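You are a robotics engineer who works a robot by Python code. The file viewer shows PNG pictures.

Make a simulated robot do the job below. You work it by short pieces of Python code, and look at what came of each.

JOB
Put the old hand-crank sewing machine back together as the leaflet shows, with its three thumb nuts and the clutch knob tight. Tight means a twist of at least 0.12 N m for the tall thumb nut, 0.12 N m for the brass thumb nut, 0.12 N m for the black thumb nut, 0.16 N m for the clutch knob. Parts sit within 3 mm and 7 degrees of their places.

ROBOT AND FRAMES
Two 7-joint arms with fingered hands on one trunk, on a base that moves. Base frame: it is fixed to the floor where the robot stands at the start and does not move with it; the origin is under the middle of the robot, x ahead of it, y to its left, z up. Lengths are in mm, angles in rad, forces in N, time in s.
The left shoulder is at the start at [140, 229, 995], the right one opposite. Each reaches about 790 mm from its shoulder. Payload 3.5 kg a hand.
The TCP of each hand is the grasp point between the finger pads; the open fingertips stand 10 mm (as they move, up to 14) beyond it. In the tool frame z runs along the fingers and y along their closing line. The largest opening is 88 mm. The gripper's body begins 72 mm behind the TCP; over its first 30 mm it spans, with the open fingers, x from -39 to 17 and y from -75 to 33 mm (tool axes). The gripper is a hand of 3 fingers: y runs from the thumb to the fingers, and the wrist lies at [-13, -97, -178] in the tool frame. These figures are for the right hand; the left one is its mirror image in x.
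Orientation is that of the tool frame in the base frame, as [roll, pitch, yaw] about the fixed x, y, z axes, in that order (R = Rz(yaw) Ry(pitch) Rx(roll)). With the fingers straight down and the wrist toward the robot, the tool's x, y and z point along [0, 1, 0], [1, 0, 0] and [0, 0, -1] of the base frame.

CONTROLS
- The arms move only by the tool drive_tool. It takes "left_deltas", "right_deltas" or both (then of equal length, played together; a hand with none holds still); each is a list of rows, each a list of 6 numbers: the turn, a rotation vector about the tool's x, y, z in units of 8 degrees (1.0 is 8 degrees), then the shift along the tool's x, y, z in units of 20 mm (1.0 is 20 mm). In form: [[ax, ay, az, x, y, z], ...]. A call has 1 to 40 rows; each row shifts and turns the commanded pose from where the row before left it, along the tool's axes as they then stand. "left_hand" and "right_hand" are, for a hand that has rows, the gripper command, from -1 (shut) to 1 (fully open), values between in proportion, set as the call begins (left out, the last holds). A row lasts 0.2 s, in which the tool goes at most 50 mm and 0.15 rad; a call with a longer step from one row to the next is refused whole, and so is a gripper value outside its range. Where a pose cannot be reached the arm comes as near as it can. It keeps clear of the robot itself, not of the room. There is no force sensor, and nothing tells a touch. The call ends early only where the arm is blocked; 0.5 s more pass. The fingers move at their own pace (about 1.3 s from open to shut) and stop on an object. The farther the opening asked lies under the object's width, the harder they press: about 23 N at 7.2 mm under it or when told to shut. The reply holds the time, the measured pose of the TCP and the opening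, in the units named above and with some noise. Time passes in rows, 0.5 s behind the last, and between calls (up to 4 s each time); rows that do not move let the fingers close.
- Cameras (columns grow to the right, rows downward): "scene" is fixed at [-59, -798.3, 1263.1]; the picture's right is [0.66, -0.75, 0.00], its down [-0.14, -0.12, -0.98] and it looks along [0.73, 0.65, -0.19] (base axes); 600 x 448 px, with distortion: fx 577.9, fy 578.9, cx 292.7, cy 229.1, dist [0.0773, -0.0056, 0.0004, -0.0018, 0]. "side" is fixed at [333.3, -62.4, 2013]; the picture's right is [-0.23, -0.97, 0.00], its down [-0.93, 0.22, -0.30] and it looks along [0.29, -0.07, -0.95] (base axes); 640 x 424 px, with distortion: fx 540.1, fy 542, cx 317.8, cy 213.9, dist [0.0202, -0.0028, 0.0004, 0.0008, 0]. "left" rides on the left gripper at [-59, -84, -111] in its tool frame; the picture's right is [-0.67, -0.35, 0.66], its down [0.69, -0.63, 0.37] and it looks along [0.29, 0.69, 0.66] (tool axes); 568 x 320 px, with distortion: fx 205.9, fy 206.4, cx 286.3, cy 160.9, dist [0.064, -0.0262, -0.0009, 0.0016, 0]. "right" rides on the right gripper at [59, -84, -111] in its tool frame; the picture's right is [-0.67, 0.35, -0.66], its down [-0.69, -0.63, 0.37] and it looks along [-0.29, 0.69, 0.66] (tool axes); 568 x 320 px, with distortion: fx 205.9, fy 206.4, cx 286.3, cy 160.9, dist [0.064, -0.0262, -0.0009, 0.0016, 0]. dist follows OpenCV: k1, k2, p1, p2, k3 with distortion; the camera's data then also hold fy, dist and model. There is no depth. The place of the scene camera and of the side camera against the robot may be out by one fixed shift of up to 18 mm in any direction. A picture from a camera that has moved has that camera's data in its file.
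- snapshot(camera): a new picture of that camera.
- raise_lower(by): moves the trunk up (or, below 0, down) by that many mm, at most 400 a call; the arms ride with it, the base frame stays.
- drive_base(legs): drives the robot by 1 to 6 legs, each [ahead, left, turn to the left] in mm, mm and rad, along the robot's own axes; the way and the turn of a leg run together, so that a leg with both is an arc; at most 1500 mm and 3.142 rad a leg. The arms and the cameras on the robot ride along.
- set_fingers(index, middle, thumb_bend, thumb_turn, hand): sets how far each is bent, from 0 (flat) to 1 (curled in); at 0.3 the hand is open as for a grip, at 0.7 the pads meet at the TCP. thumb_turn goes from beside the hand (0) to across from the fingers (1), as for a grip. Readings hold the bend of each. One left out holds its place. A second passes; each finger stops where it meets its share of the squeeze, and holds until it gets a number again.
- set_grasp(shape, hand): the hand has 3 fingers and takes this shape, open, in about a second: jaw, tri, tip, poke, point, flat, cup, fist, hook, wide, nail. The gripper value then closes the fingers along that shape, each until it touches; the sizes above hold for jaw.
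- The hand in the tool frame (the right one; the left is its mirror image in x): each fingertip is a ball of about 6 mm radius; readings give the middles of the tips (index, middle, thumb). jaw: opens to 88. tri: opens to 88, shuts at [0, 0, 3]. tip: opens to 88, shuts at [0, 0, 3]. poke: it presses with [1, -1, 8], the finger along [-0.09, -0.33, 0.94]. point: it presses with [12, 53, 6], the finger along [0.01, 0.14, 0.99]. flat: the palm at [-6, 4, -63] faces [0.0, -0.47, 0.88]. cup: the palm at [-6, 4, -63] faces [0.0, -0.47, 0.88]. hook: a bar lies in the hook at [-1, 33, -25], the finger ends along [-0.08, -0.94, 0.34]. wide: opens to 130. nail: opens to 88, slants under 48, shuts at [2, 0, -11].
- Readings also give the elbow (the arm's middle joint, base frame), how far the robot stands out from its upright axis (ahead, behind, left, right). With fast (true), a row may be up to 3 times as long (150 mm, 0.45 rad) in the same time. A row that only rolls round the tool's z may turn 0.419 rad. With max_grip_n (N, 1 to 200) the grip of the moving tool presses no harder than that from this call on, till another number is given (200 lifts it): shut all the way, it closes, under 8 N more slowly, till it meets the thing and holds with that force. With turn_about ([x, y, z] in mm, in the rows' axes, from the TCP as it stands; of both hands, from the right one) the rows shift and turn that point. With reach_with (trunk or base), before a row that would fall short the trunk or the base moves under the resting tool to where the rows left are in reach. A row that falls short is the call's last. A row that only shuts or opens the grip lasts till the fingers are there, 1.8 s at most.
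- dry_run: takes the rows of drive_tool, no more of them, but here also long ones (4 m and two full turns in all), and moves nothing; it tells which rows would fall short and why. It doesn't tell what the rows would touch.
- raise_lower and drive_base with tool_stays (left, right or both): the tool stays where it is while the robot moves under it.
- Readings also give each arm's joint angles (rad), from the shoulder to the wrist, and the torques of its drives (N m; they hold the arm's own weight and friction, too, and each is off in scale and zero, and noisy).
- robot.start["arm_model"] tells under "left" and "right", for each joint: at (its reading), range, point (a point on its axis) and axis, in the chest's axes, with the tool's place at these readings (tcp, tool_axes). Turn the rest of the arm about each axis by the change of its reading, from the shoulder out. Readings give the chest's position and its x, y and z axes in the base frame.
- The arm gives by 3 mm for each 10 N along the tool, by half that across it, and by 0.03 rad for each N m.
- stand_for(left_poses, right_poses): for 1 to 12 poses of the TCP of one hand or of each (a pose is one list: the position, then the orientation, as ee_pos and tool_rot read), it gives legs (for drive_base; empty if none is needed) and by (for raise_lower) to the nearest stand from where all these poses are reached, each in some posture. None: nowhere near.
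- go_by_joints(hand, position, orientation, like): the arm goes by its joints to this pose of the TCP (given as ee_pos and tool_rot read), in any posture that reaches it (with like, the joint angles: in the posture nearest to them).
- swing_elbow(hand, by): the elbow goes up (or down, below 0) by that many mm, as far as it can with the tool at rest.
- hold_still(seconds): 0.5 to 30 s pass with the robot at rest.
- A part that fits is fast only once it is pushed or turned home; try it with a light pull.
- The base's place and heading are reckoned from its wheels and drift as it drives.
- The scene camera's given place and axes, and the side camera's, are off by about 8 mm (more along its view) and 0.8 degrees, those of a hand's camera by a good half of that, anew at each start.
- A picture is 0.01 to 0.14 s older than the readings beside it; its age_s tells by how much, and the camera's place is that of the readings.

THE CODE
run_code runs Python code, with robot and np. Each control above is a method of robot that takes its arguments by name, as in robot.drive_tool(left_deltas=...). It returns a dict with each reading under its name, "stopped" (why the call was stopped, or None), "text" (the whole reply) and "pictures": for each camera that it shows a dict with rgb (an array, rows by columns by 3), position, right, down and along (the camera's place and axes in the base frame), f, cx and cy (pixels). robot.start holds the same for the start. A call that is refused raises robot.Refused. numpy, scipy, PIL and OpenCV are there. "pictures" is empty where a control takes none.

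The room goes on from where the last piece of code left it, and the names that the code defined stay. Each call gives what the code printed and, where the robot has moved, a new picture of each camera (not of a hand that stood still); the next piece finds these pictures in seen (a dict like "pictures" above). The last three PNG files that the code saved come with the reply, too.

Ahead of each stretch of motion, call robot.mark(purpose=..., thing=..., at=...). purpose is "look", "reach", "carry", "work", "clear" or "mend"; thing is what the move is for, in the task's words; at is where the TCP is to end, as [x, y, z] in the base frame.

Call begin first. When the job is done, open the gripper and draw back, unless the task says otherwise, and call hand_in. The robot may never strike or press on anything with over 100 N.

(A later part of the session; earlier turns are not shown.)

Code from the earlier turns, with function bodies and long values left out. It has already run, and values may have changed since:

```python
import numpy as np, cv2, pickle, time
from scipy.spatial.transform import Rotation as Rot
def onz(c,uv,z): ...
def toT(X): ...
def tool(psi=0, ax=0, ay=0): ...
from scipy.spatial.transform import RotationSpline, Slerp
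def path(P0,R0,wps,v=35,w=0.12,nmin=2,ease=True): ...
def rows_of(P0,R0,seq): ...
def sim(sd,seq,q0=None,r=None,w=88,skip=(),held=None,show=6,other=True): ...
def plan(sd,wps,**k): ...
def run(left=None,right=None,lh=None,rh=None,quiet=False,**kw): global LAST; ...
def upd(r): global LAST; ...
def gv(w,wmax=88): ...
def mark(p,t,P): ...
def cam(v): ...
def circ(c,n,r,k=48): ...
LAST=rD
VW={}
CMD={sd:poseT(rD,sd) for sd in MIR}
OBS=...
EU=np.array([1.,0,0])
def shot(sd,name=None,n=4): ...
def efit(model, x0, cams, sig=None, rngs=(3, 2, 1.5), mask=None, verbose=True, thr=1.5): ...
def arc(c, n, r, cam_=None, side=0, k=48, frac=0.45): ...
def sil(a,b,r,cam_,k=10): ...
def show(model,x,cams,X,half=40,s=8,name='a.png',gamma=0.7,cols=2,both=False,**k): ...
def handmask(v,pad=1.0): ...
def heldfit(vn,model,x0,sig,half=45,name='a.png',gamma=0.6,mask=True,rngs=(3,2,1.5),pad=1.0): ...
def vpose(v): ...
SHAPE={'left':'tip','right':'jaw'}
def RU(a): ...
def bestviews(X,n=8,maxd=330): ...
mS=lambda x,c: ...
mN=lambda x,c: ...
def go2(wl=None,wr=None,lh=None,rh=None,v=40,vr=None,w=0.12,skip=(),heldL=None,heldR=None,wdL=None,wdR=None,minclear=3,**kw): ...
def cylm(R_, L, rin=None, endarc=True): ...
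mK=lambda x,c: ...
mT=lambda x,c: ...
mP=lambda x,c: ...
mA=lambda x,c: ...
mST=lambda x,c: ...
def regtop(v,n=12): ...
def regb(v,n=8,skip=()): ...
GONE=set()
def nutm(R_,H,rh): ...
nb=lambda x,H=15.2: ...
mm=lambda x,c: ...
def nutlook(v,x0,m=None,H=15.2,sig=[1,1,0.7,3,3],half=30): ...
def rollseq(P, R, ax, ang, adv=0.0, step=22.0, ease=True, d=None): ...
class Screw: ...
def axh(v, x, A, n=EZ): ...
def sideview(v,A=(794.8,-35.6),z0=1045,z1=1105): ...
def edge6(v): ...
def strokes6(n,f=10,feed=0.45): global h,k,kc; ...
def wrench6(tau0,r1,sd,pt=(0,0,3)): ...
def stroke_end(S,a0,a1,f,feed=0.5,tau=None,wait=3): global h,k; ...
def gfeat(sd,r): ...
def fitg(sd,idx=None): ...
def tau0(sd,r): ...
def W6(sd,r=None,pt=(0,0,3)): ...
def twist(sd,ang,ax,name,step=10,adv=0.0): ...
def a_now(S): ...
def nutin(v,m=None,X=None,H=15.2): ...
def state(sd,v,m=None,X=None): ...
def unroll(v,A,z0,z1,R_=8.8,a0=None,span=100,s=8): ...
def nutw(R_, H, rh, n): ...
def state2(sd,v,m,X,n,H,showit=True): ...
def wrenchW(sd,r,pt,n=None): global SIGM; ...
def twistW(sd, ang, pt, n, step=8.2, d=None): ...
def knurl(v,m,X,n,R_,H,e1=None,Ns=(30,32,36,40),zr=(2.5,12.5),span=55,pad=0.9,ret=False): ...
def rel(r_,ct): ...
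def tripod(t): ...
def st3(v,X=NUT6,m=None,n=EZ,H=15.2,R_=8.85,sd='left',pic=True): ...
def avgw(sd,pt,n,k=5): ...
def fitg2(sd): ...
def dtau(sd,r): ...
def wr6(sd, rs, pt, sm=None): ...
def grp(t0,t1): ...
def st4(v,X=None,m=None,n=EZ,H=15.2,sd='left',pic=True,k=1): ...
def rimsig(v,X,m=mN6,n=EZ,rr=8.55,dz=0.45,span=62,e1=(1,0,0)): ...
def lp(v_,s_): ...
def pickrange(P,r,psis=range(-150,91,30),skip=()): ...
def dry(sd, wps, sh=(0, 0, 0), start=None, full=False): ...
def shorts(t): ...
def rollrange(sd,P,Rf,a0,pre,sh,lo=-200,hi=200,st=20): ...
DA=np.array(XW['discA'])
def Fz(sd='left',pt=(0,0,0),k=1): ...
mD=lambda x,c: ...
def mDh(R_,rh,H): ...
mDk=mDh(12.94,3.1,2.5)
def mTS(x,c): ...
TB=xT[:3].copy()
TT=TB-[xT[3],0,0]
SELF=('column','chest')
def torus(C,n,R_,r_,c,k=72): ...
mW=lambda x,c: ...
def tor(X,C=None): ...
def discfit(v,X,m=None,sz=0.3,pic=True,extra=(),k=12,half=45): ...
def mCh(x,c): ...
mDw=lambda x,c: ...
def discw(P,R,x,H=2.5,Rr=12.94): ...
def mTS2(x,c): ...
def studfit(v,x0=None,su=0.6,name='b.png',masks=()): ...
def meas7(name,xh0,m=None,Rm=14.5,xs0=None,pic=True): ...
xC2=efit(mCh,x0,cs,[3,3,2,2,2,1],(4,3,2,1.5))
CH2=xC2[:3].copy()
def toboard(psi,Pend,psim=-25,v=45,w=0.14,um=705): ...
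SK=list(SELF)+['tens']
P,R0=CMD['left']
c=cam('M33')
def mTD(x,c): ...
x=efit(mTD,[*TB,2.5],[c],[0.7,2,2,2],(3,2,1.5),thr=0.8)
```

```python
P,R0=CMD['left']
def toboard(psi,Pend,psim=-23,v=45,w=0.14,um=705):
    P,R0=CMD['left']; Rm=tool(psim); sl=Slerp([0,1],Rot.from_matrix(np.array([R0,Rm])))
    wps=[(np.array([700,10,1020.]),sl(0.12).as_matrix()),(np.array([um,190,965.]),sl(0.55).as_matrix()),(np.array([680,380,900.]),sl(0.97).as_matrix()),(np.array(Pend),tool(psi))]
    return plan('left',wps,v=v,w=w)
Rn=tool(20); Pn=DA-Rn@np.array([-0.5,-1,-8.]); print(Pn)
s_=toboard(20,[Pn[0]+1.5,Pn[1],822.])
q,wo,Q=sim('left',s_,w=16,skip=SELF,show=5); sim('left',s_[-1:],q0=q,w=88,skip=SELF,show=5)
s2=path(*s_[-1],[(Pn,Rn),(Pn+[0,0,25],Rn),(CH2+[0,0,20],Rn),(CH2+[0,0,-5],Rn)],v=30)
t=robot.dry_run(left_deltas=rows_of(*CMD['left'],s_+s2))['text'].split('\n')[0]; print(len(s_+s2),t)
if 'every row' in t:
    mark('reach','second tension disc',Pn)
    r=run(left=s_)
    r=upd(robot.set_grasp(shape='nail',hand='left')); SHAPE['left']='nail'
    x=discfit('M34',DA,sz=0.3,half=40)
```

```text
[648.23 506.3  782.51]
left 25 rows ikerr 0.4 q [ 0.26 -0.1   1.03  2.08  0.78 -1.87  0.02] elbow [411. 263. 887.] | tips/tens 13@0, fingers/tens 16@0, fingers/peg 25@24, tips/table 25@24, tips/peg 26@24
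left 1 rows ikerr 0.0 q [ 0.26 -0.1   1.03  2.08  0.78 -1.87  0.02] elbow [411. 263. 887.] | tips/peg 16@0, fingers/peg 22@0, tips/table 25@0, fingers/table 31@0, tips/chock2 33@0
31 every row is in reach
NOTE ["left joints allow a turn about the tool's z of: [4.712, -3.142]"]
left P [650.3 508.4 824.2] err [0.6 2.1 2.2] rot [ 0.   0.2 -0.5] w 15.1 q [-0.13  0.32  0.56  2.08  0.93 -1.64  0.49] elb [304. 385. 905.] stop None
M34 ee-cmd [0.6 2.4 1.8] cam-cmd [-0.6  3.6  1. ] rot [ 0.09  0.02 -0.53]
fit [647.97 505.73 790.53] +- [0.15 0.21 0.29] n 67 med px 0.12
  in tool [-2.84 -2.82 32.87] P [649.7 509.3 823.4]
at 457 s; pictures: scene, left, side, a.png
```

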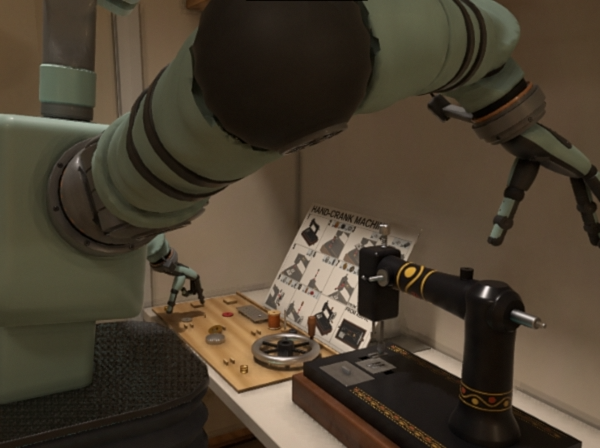

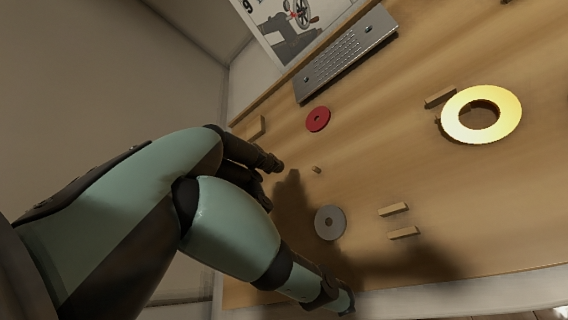

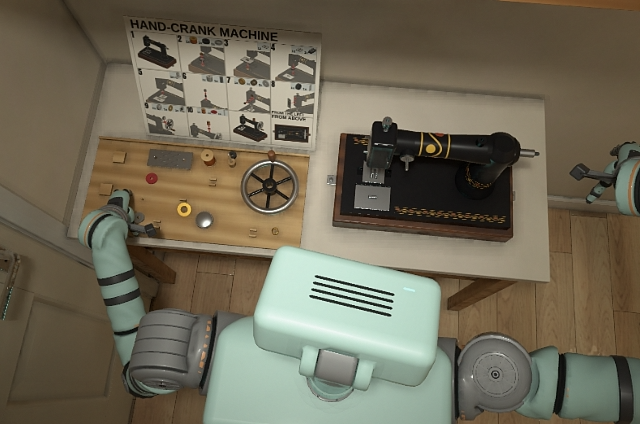

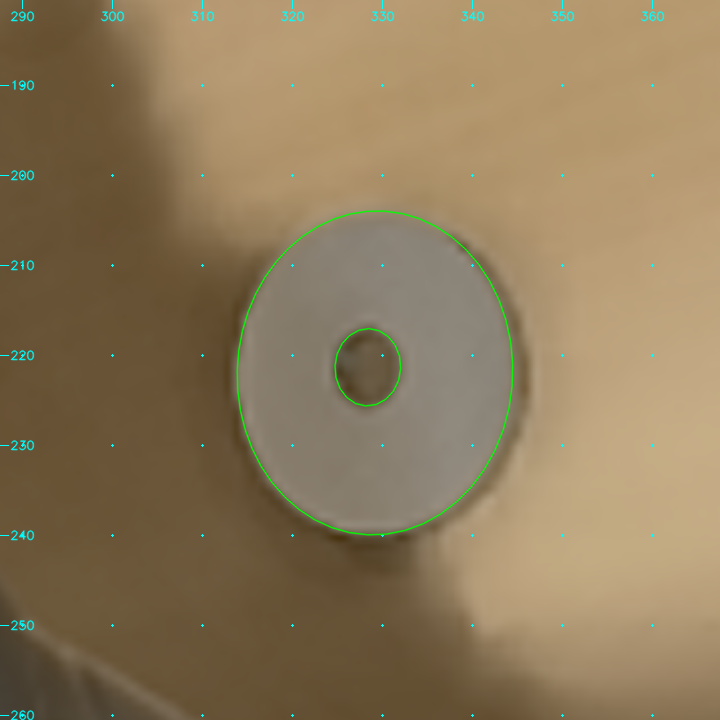

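```python
P,R=CMD['left']; Pv,Rv=vpose('M34')
d=Rv@np.array([-2.84+0.5,-2.82+1.0,32.87+5.5]); print(d)
fr=[0.06,0.17,0.35,0.56,0.76,0.91,1.0]
r=run(left=[(P+d*np.array([min(1,f*2),min(1,f*2),f]),R) for f in fr],lh=gv(34),max_grip_n=30)
print(LAST['left_fingertips'],Fz())
x=discfit('M35',x,sz=0.3,half=40)
```

```text
[ -0.95  -2.75 -38.37]
NOTE ["left joints allow a turn about the tool's z of: [4.712, -3.142]"]
left P [649.2 503.9 784.8] err [0.4 0.4 1.2] rot [ 0.1  0.2 -0.5] w 34.5 q [-0.16  0.27  0.52  2.    0.83 -1.47  0.4 ] elb [300. 372. 902.] stop None
[[0.1, 23.0, -10.2], [8.1, -3.3, -39.8], [-1.5, -24.1, -11.1]] [-0.3  0.   0.4]
M35 ee-cmd [0.4 0.4 1.2] cam-cmd [-0.7 -0.2 -0.3] rot [ 0.01  0.26 -0.47]
fit [647.34 505.09 790.52] +- [0.2  0.25 0.29] n 51 med px 0.12
  in tool [ 1.81 -0.79 -6.43] P [648.7 503.7 784.1]
at 463 s; pictures: scene, left, side, a.png
```

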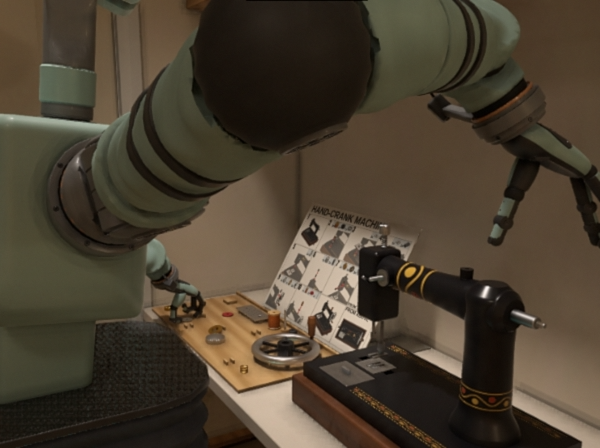

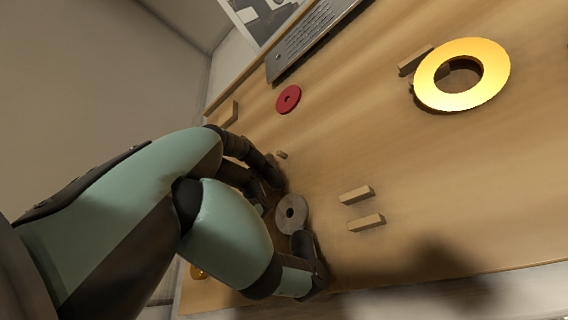

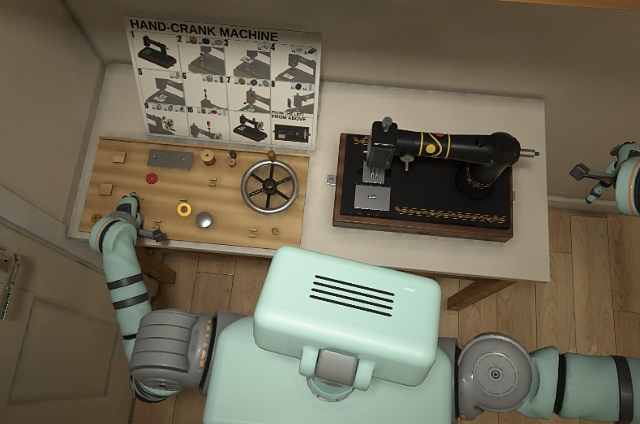

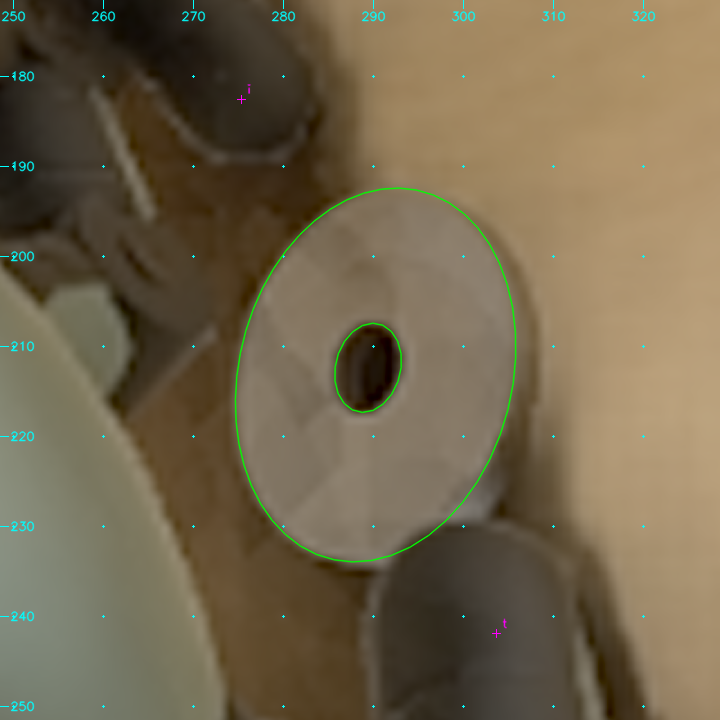

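```python
P,R=CMD['left']; Pv,Rv=vpose('M35')
d=Rv@np.array([2.4,0.1,0])
r=run(left=[(P+d+[0,0,-0.5],R),(P+d+[0,0,-3.2],R)])
print(LAST['left_fingertips'],Fz())
x=discfit('M36',x,sz=0.3,half=40)
```

```text
NOTE ["left joints allow a turn about the tool's z of: [4.712, -3.142]"]
left P [647.7 506.5 782.7] err [-0.4  0.6  2.3] rot [ 0.1  0.1 -0.5] w 34.6 q [-0.16  0.28  0.52  1.98  0.83 -1.46  0.39] elb [293. 370. 900.] stop None
[[0.1, 23.0, -10.2], [8.1, -3.3, -39.8], [-1.5, -24.1, -11.1]] [-0.2  0.2  3.4]
M36 ee-cmd [-0.4  0.6  2.3] cam-cmd [ 0.3 -0.3  1.5] rot [ 0.    0.08 -0.5 ]
fit [647.22 504.48 790.55] +- [0.19 0.26 0.29] n 50 med px 0.04
  in tool [-1.14 -1.29 -8.24] P [648.  506.  782.3]
at 464 s; pictures: scene, side, a.png
```

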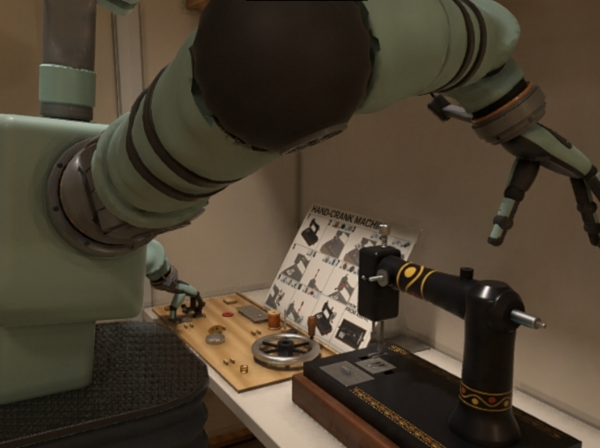

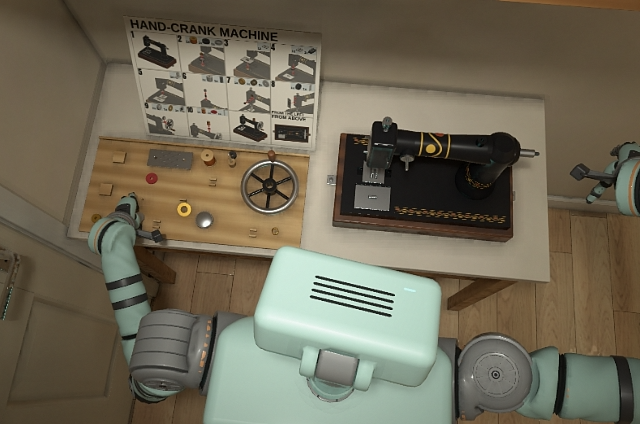

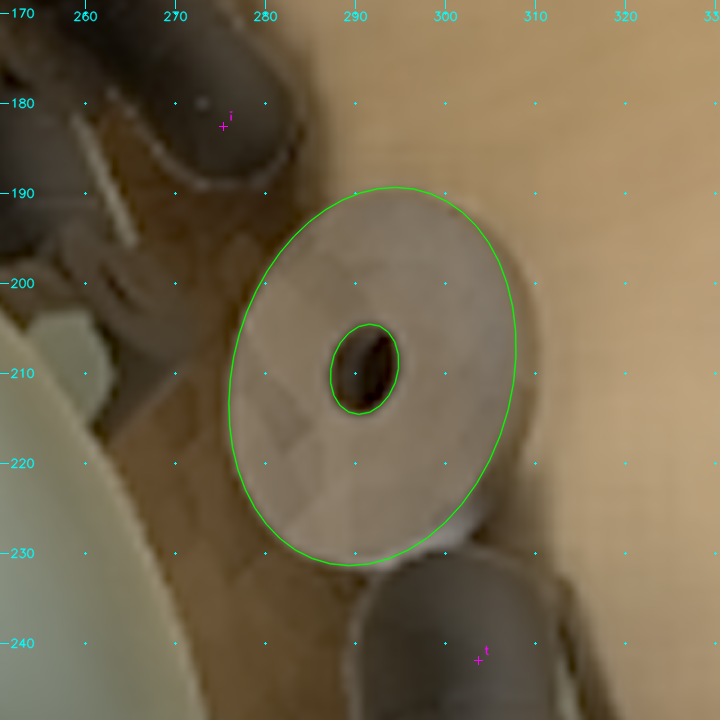

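```python
P,R=CMD['left']
r=run(left=[(P,R)],lh=-1,max_grip_n=5)
print(LAST['left_fingertips'],Fz())
x=discfit('M37',x,sz=1.0,half=40)
```

```text
NOTE ["left joints allow a turn about the tool's z of: [4.712, -3.142]"]
left P [647.4 506.3 782.9] err [-0.6  0.4  2.5] rot [ 0.1  0.1 -0.5] w 21.0 q [-0.16  0.28  0.52  1.98  0.83 -1.46  0.39] elb [294. 374. 904.] stop None
[[-1.7, 16.9, -10.9], [7.5, -3.3, -43.4], [-0.8, -17.7, -12.7]] [0.6 0.3 2.9]
M37 ee-cmd [-0.6  0.4  2.5] cam-cmd [ 0.1 -0.6  1.9] rot [-0.01  0.14 -0.55]
fit [647.42 504.35 790.86] +- [0.41 0.6  0.77] n 44 med px 0.12
  in tool [-1.21 -0.87 -8.24] P [647.8 505.8 782.6]
at 467 s; pictures: scene, left, side, a.png
```

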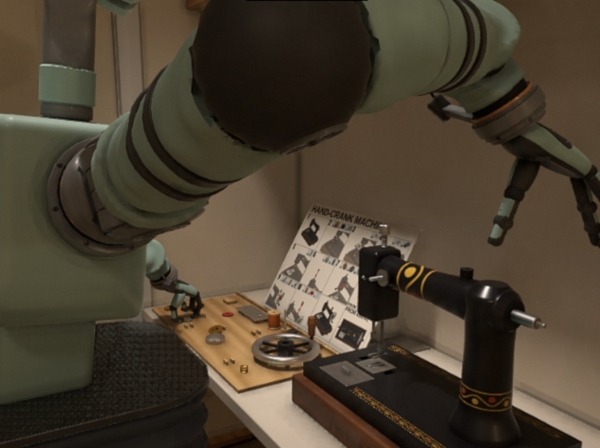

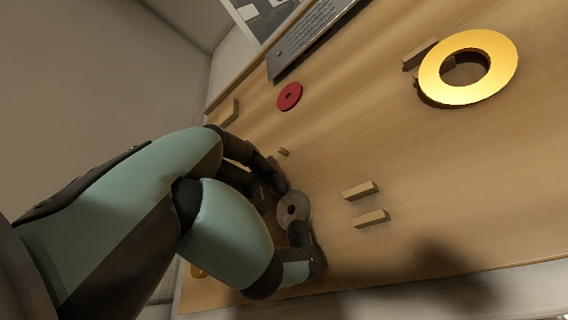

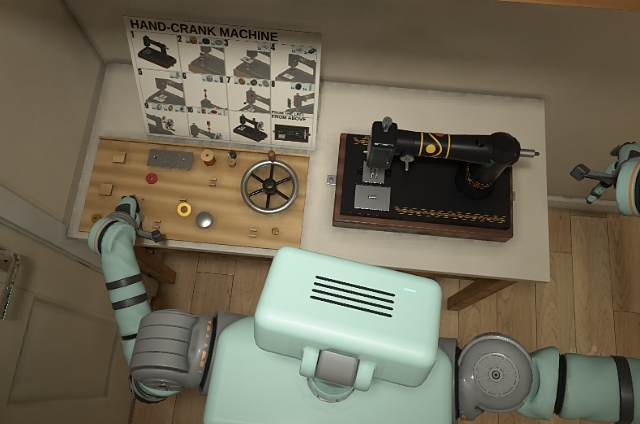

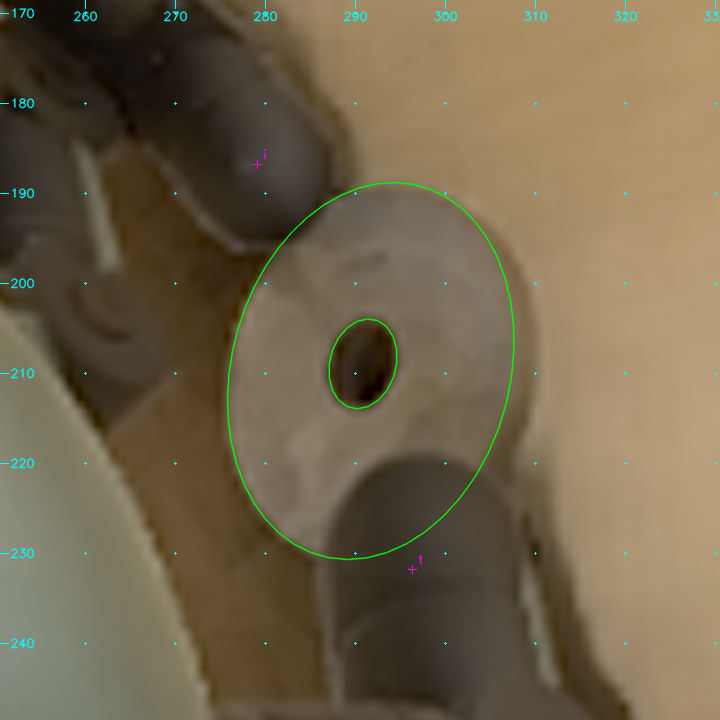

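```python
c=cam('M37'); c['mask']=handmask('M37',1.1)
xc=efit(mCh,xC2,[c],[3,3,0.3,.05,.05,.05],(4,3,2,1.5))
d=xc[:3]-x; print(d)
mark('carry','second tension disc',CH2+[0,0,-4])
GONE.add('discA') if isinstance(GONE,set) else GONE.append('discA')
P,R=CMD['left']
r=run(left=[(P,R)],max_grip_n=2.5,quiet=True)
wps=[(P+[0,0,7],R),(P+[d[0]*0.1,d[1]*0.1,15],R),(P+[d[0]*0.6,d[1]*0.6,16],R),(P+[d[0],d[1],14],R)]
s_=plan('left',wps,v=9); print(len(s_))
r=run(left=s_); print(LAST['left_fingertips'],Fz())
shot('left','M38',12)
xh=heldfit('M38',mDk,[-1,-0.8,-7,0,0],[2,2,1.5,0.15,0.15],half=40)
```

```text
fit [634.41 459.41 795.44  14.    15.55   3.7 ] +- [0.07 0.13 0.21 0.05 0.05 0.05] n 88 med px 0.13
[-13.   -44.94   4.59]
NOTE ["left joints allow a turn about the tool's z of: [4.712, -3.142]"]
8
NOTE ["left joints allow a turn about the tool's z of: [4.887, -1.047]"]
left P [634.3 461.3 796.4] err [-0.8  0.4  2. ] rot [ 0.1  0.2 -0.5] w 20.2 q [-0.23  0.24  0.43  2.15  0.77 -1.52  0.52] elb [274. 358. 901.] stop None
[[-1.2, 15.6, -10.1], [8.5, -2.9, -43.9], [-2.2, -17.8, -11.1]] [-0.3 -0.3  0.2]
M38 ee-cmd [-0.8  0.4  2. ] cam-cmd [-1.4  2.2  0.6] rot [-0.06  0.16 -0.44]
fit [-1.95 -1.75 -7.81 -0.01 -0.01] +- [0.44 0.62 0.89 0.15 0.15] n 57 med px 0.12
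at 470 s; pictures: scene, left, side, a.png
```

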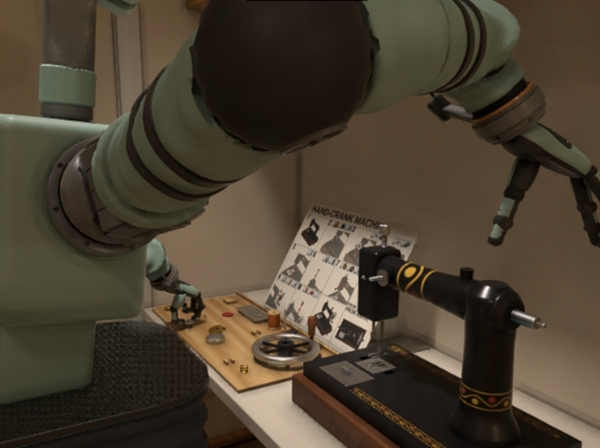

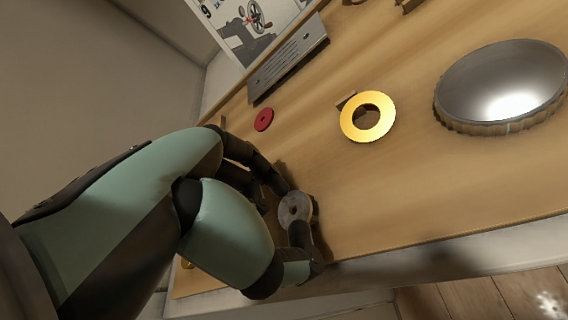

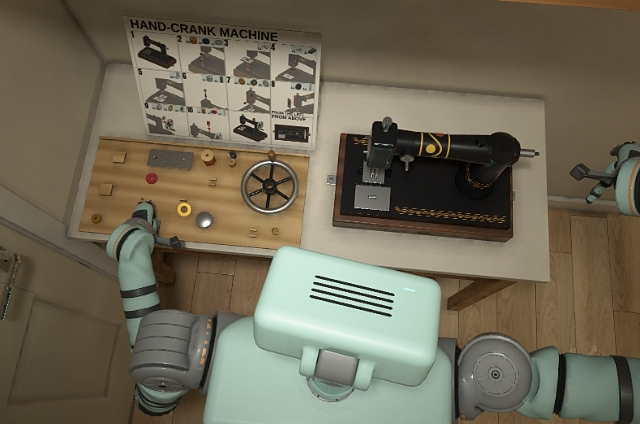

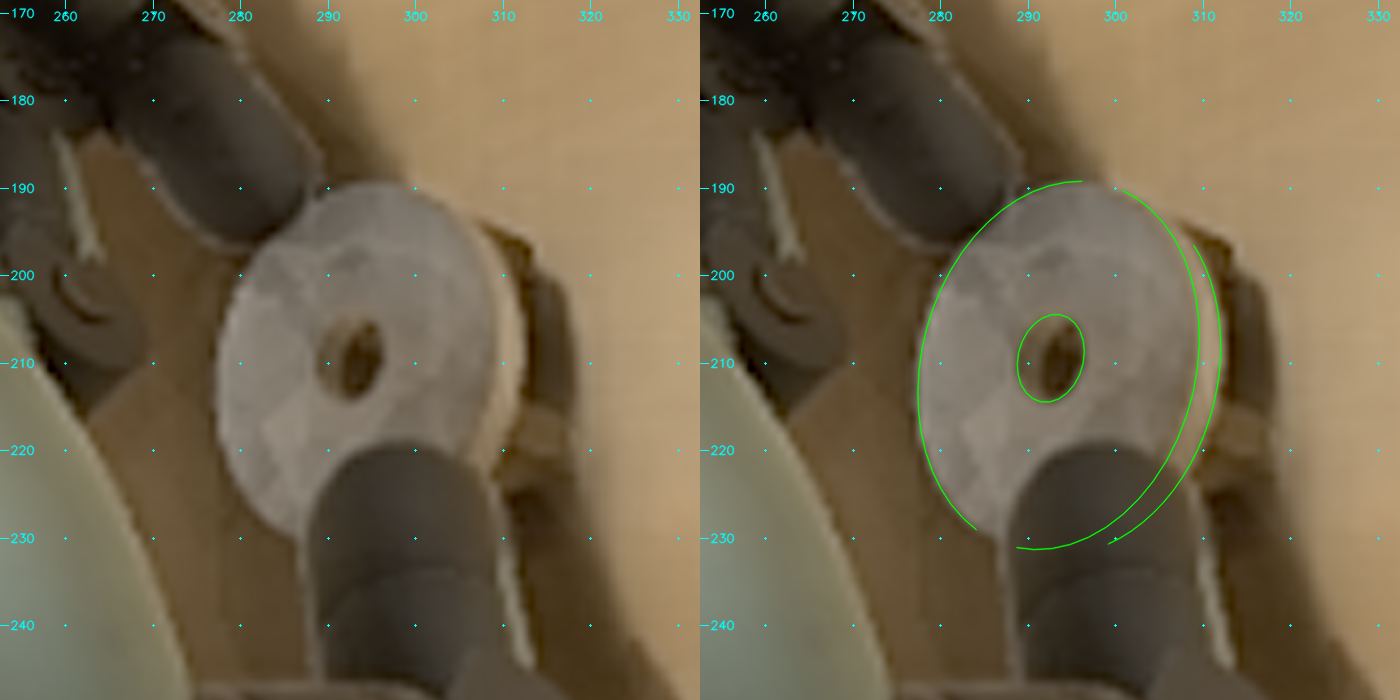

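```python
P,R=CMD['left']
r=run(left=[(P+[0.5,-0.3,-3],R),(P+[0.7,-0.5,-5.6],R)],quiet=True); print(Fz())
P,R=CMD['left']
r=run(left=[(P,R)],lh=gv(35),max_grip_n=30); print(LAST['left_fingertips'],Fz())
x=discfit('M39',CH2+[0,0,2.7],sz=0.3,half=40)
```

```text
NOTE ["left joints allow a turn about the tool's z of: [4.887, -1.047]"]
[-0.5 -0.2  4.9]
NOTE ["left joints allow a turn about the tool's z of: [4.887, -1.047]"]
left P [634.  461.2 789.9] err [-1.8  0.8  1.1] rot [ 0.1  0.2 -0.5] w 35.8 q [-0.23  0.23  0.42  2.13  0.76 -1.5   0.5 ] elb [272. 355. 900.] stop None
[[-0.8, 25.0, -11.5], [7.5, -2.9, -39.6], [0.2, -23.6, -11.9]] [ 0.  -0.1 -0.1]
M39 ee-cmd [-1.8  0.8  1.1] cam-cmd [-1.7  0.1  0.3] rot [-0.03  0.11 -0.53]
fit [632.97 457.49 798.28] +- [0.22 0.26 0.29] n 42 med px 0.24
  in tool [-2.85 -2.15 -8.76] P [634.  460.9 789.5]
at 473 s; pictures: scene, left, side, a.png
```

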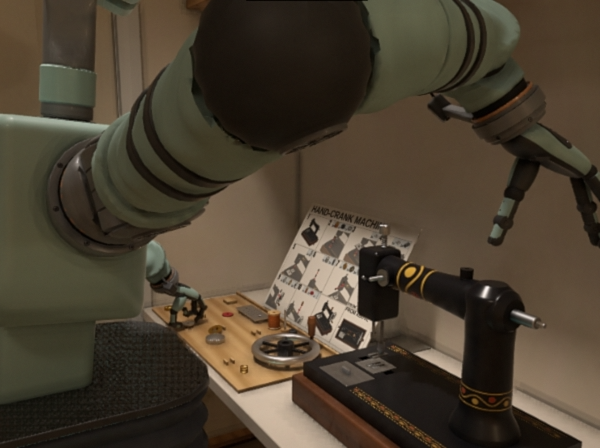

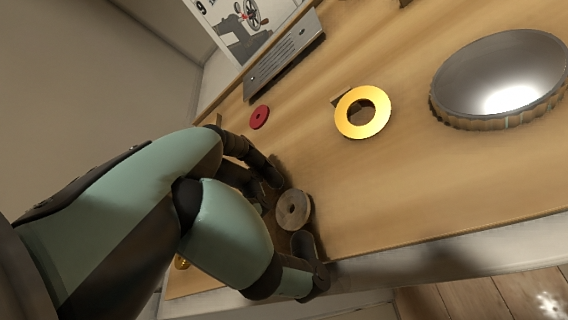

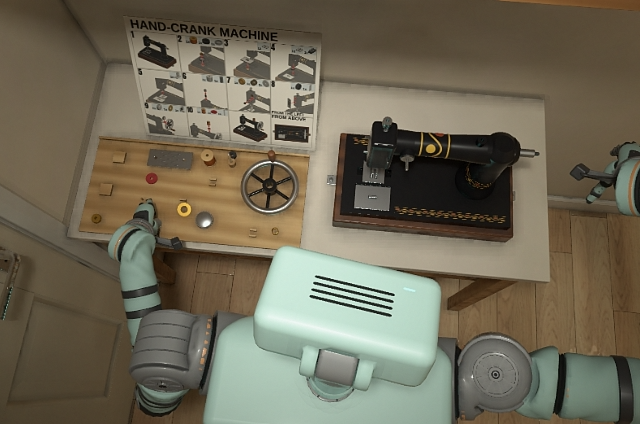

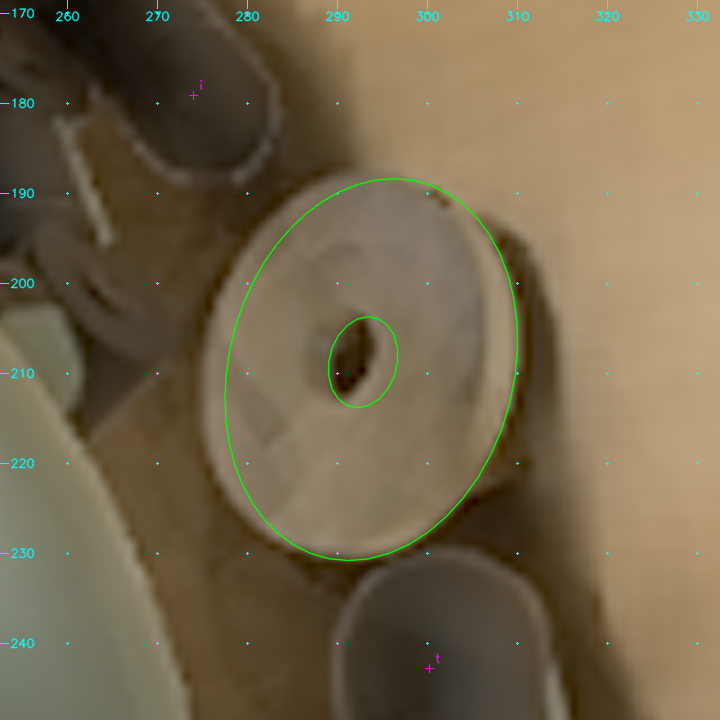

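```python
P,R=CMD['left']
c=cam('M39'); x0=onz(c,np.array([290.2,207.3]),798.3); print(x0)
Pn=x0+[0,0,-1.25]-R@np.array([1.5,0.5,2.8])
mark('reach','second tension disc',Pn)
dxy=Pn-vpose('M39')[0]
r=run(left=[(P+[0,0,6],R),(P+[dxy[0]/2,dxy[1]/2,18],R),(P+[dxy[0],dxy[1],28],R),(P+[dxy[0],dxy[1],31],R)])
r=upd(robot.set_grasp(shape='jaw',hand='left')); SHAPE['left']='jaw'
x=discfit('M40',x0,sz=0.3,half=40)
```

```text
[634.51 459.34 798.3 ]
NOTE ["left joints allow a turn about the tool's z of: [4.887, -1.047]"]
left P [636.7 457.1 821.3] err [ 0.4 -0.2  1.5] rot [ 0.1  0.2 -0.5] w 36.1 q [-0.21  0.25  0.44  2.22  0.83 -1.64  0.59] elb [281. 362. 904.] stop None
M40 ee-cmd [ 0.4 -0.2  1.1] cam-cmd [-0.5  0.1 -0.6] rot [ 0.02  0.23 -0.58]
fit [635.14 460.22 798.33] +- [0.16 0.24 0.29] n 63 med px 0.10
  in tool [ 3.17  0.04 21.72] P [636.2 457.2 820.1]
at 475 s; pictures: scene, left, side, a.png
```

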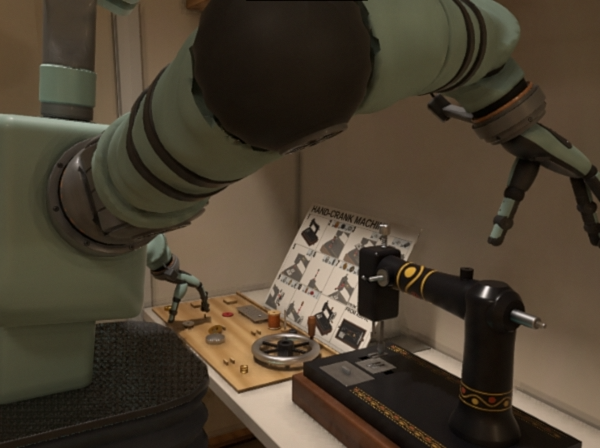

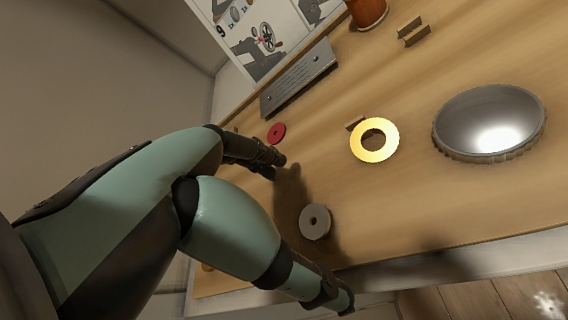

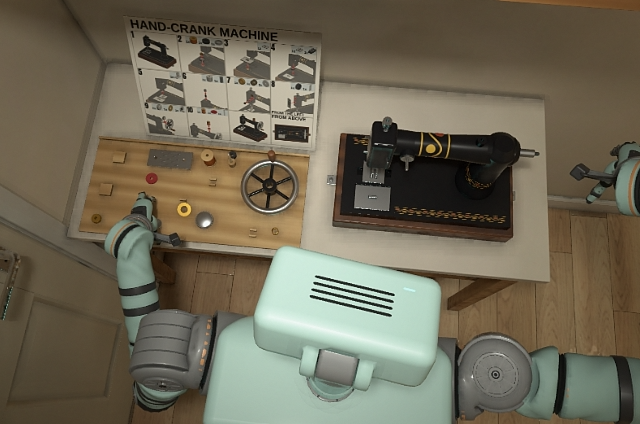

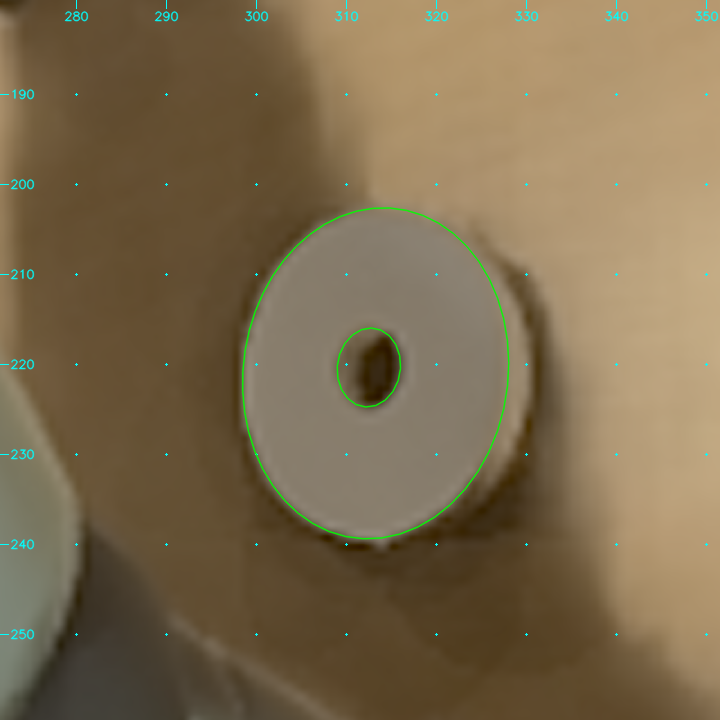

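```python
P,R=CMD['left']; Pv,Rv=vpose('M40')
d=Rv@np.array([3.17-1.4,0.04-0.4,21.72-1.3])
fr=[0.1,0.3,0.55,0.78,0.93,1.0]
r=run(left=[(P+d*np.array([min(1,f*2),min(1,f*2),f]),R) for f in fr],lh=gv(33),max_grip_n=30)
print(LAST['left_fingertips'],Fz())
x=discfit('M41',x,sz=0.3,half=40)
```

```text
NOTE ["left joints allow a turn about the tool's z of: [4.887, -1.047]"]
left P [634.2 460.3 800.8] err [-1.1  1.5  1.4] rot [ 0.1  0.2 -0.5] w 33.8 q [-0.23  0.24  0.43  2.17  0.78 -1.55  0.54] elb [271. 361. 902.] stop None
[[-5.1, 21.4, 2.4], [8.6, 21.8, 3.4], [-0.5, -23.2, 2.2]] [-0.2 -0.2  0.2]
M41 ee-cmd [-1.1  1.5  1.4] cam-cmd [-2.6  0.3  1.5] rot [-0.07  0.18 -0.54]
fit [634.7  460.93 798.39] +- [0.2  0.24 0.29] n 59 med px 0.11
  in tool [0.69 1.63 2.46] P [633.4 459.7 800.9]
at 480 s; pictures: scene, left, side, a.png
```

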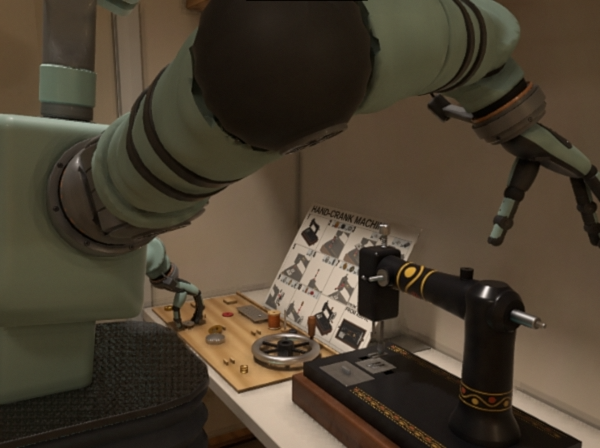

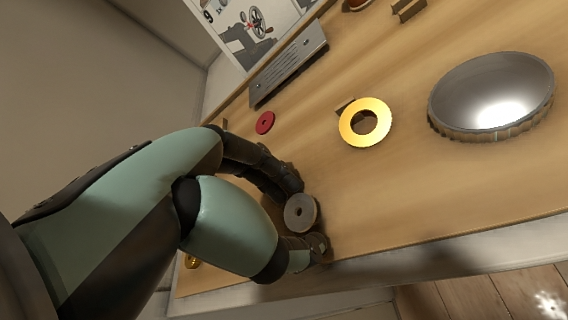

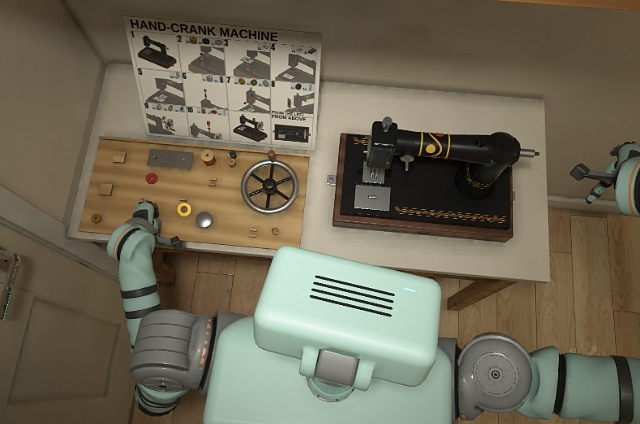

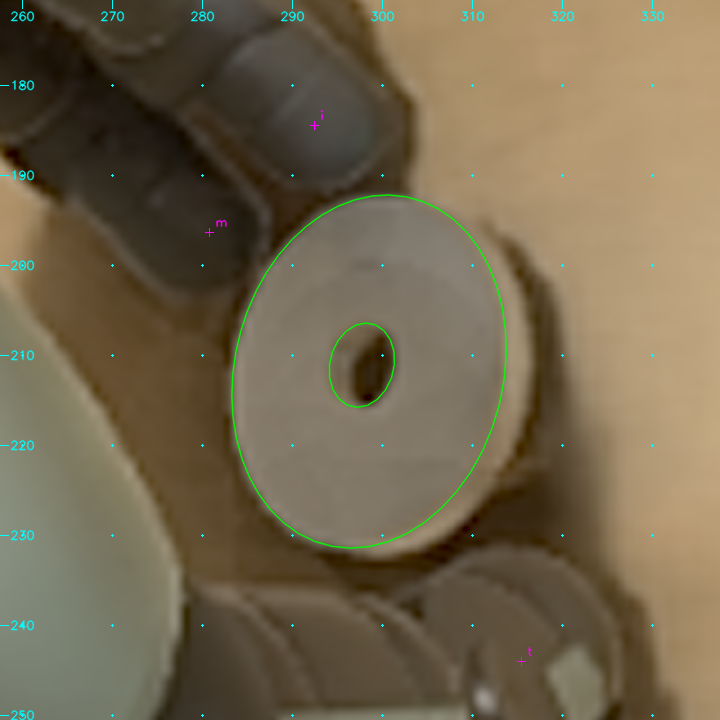

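```python
P,R=CMD['left']
d=R@np.array([-0.7,1.1,1.0])
r=run(left=[(P+d,R),(P+d,R)],lh=-1,max_grip_n=5); print(LAST['left_fingertips'])
mark('carry','second tension disc',TB+[-11,0,0])
P,R=CMD['left']
r=run(left=[(P+[0,0,3],R),(P+[0,0,10],R),(P+[0,0,16],R)])
print(LAST['left_fingertips'])
shot('left','M42',12)
xh=heldfit('M42',mDk,[1.17,0.04,1.4,0,0],[2,2,1.0,0.15,0.15],half=40)
```

```text
NOTE ["left joints allow a turn about the tool's z of: [4.887, -1.047]"]
left P [636.3 458.8 801.1] err [-0.2  0.2  2.7] rot [ 0.1  0.2 -0.5] w 19.3 q [-0.22  0.24  0.43  2.16  0.78 -1.55  0.54] elb [275. 358. 901.] stop None
[[-5.2, 15.4, 3.2], [9.1, 14.4, 3.9], [0.2, -18.0, 3.0]]
NOTE ["left joints allow a turn about the tool's z of: [4.887, -1.047]"]
left P [636.7 460.2 815.7] err [0.1 1.6 1.3] rot [ 0.1  0.2 -0.5] w 21.5 q [-0.21  0.25  0.44  2.2   0.82 -1.61  0.57] elb [277. 364. 900.] stop None
[[-5.2, 15.4, 3.2], [10.0, 14.1, 2.8], [-0.7, -17.4, 1.4]]
M42 ee-cmd [0.1 1.6 1.3] cam-cmd [-0.1  0.7  1. ] rot [ 0.05  0.19 -0.53]
fit [ 0.32 -0.16  1.28 -0.    0.  ] +- [0.38 0.52 0.77 0.15 0.15] n 57 med px 0.13
at 482 s; pictures: scene, left, side, a.png
```

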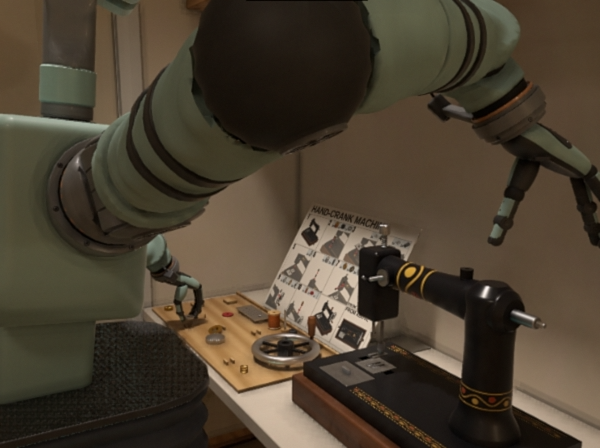

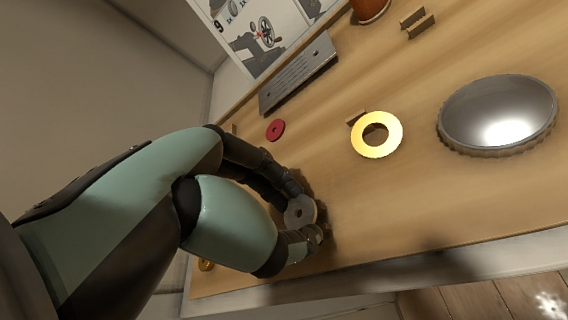

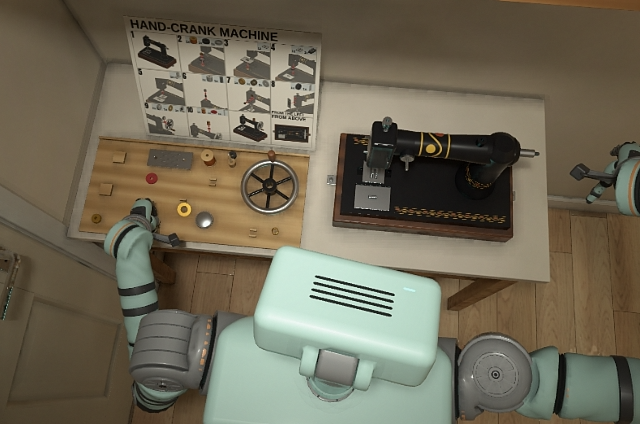

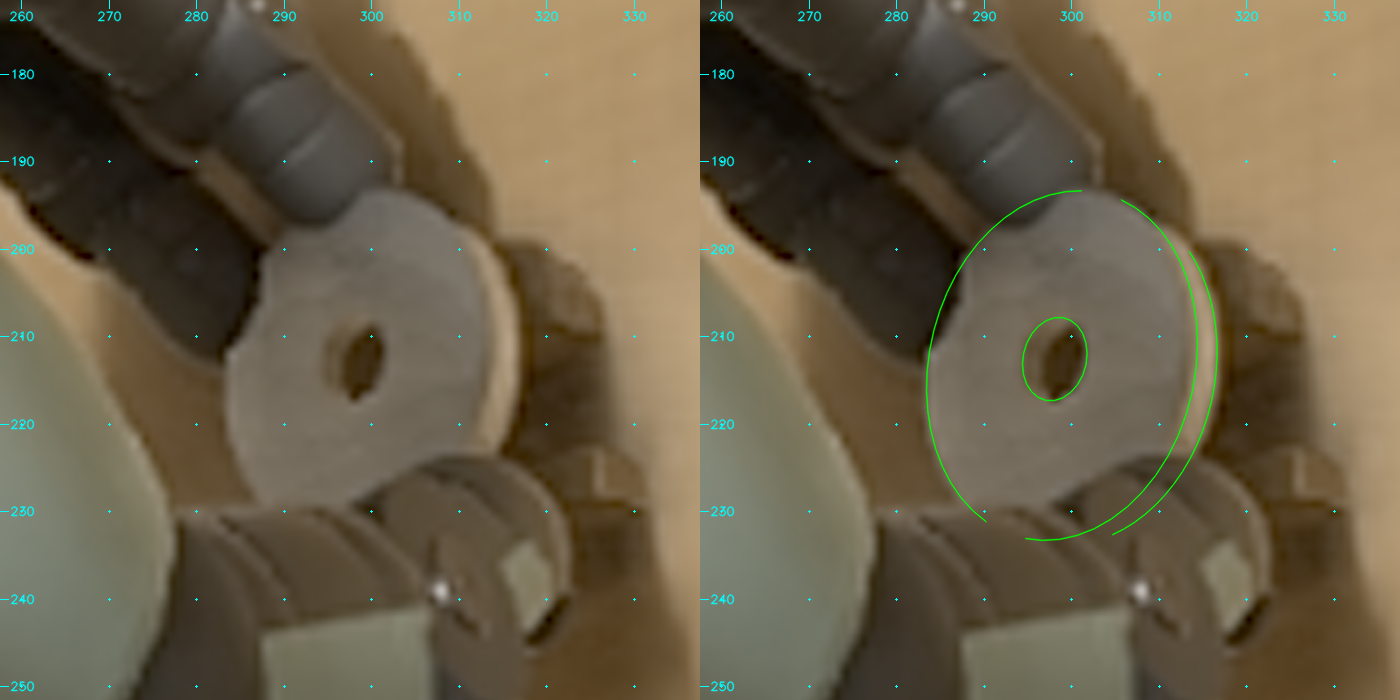

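```python
def tostud(Ph,first,psim=-23,v=32,w=0.12,Rg=None):
    Rg=RU(-30) if Rg is None else Rg; P,R0=CMD['left']; Rm=tool(psim); sl=Slerp([0,1],Rot.from_matrix(np.array([Rm,Rg])))
    wps=list(first)+[(np.array([705,180,965.]),sl(0.47).as_matrix()),(np.array([698,10,1020.]),sl(0.88).as_matrix()),(np.array(Ph,float),Rg)]
    return plan('left',wps,v=v,w=w)
P,R0=CMD['left']
Ph=TT-RU(-30)@np.array([1.0,0.1,11.5])+[1.2,0.8,-0.3]
s_=tostud(Ph,[(P+[5,-8,30],tool(14)),(np.array([675,365,900.]),tool(-20))])
q,wo,Q=sim('left',s_,w=20,skip=SELF,show=6)
t=robot.dry_run(left_deltas=rows_of(*CMD['left'],s_))['text'].split('\n')[0]; print(len(s_),t)
def mTS3(d):
    def m(x,c):
        B=np.array(x[:3]); T=B-[27,0,0]; D=B-[d,0,0]
        return [arc(B,EU,14.88,c,1,64,frac=0.4),circ(D,EU,12.94,64)]+sil(D-[1,0,0],T+[4,0,0],2.9,c,14)+[arc(D,EU,2.9,c,1,12,frac=0.35)]
    return m
if 'every row' in t and min(x[0] for x in wo.values())>3:
    r=run(left=s_)
    mTS2=mTS3(2.9)
    xh,xs,C=meas7('M43',[0.9,0,1.2,0,0],xs0=TB)
```

```text
left 29 rows ikerr 0.0 q [ 1.17  0.13 -1.21  1.98  0.82 -2.18 -0.42] elbow [ 622.  220. 1044.] | tips/tens 4@27, fingers/tens 10@27, tips/guide 25@26, tips/chock2 30@0, fingers/guide 30@26, tips/marm 32@28
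29 every row is in reach
NOTE ["left joints allow a turn about the tool's z of: [0.524, -2.618]"]
left P [ 714.6  -86.6 1026. ] err [-2.8 -2.9  2. ] rot [-0.1  0.  -0.3] w 19.4 q [ 1.17  0.11 -1.22  2.    0.84 -2.21 -0.4 ] elb [ 623.  217. 1043.] stop None
M43 ee-cmd [-2.8 -2.9  2. ] cam-cmd [-3.  -1.6  0.8] rot [ 0.08 -0.09 -0.33]
fit [-1.3  -0.1   1.27  0.    0.  ] +- [0.24 0.3  0.39 0.1  0.1 ] n 50 med px 0.17
fit [ 754.57  -85.34 1024.51] +- [0.58 0.31 0.15] n 96 med px 0.19
stud - disc top centre [38.77 -0.58 -0.33] tips [[-6.0, 15.5, 3.2], [8.6, 13.2, 3.0], [-0.7, -17.4, 1.4]]
at 489 s; pictures: scene, left, side, a.png, b.png
```

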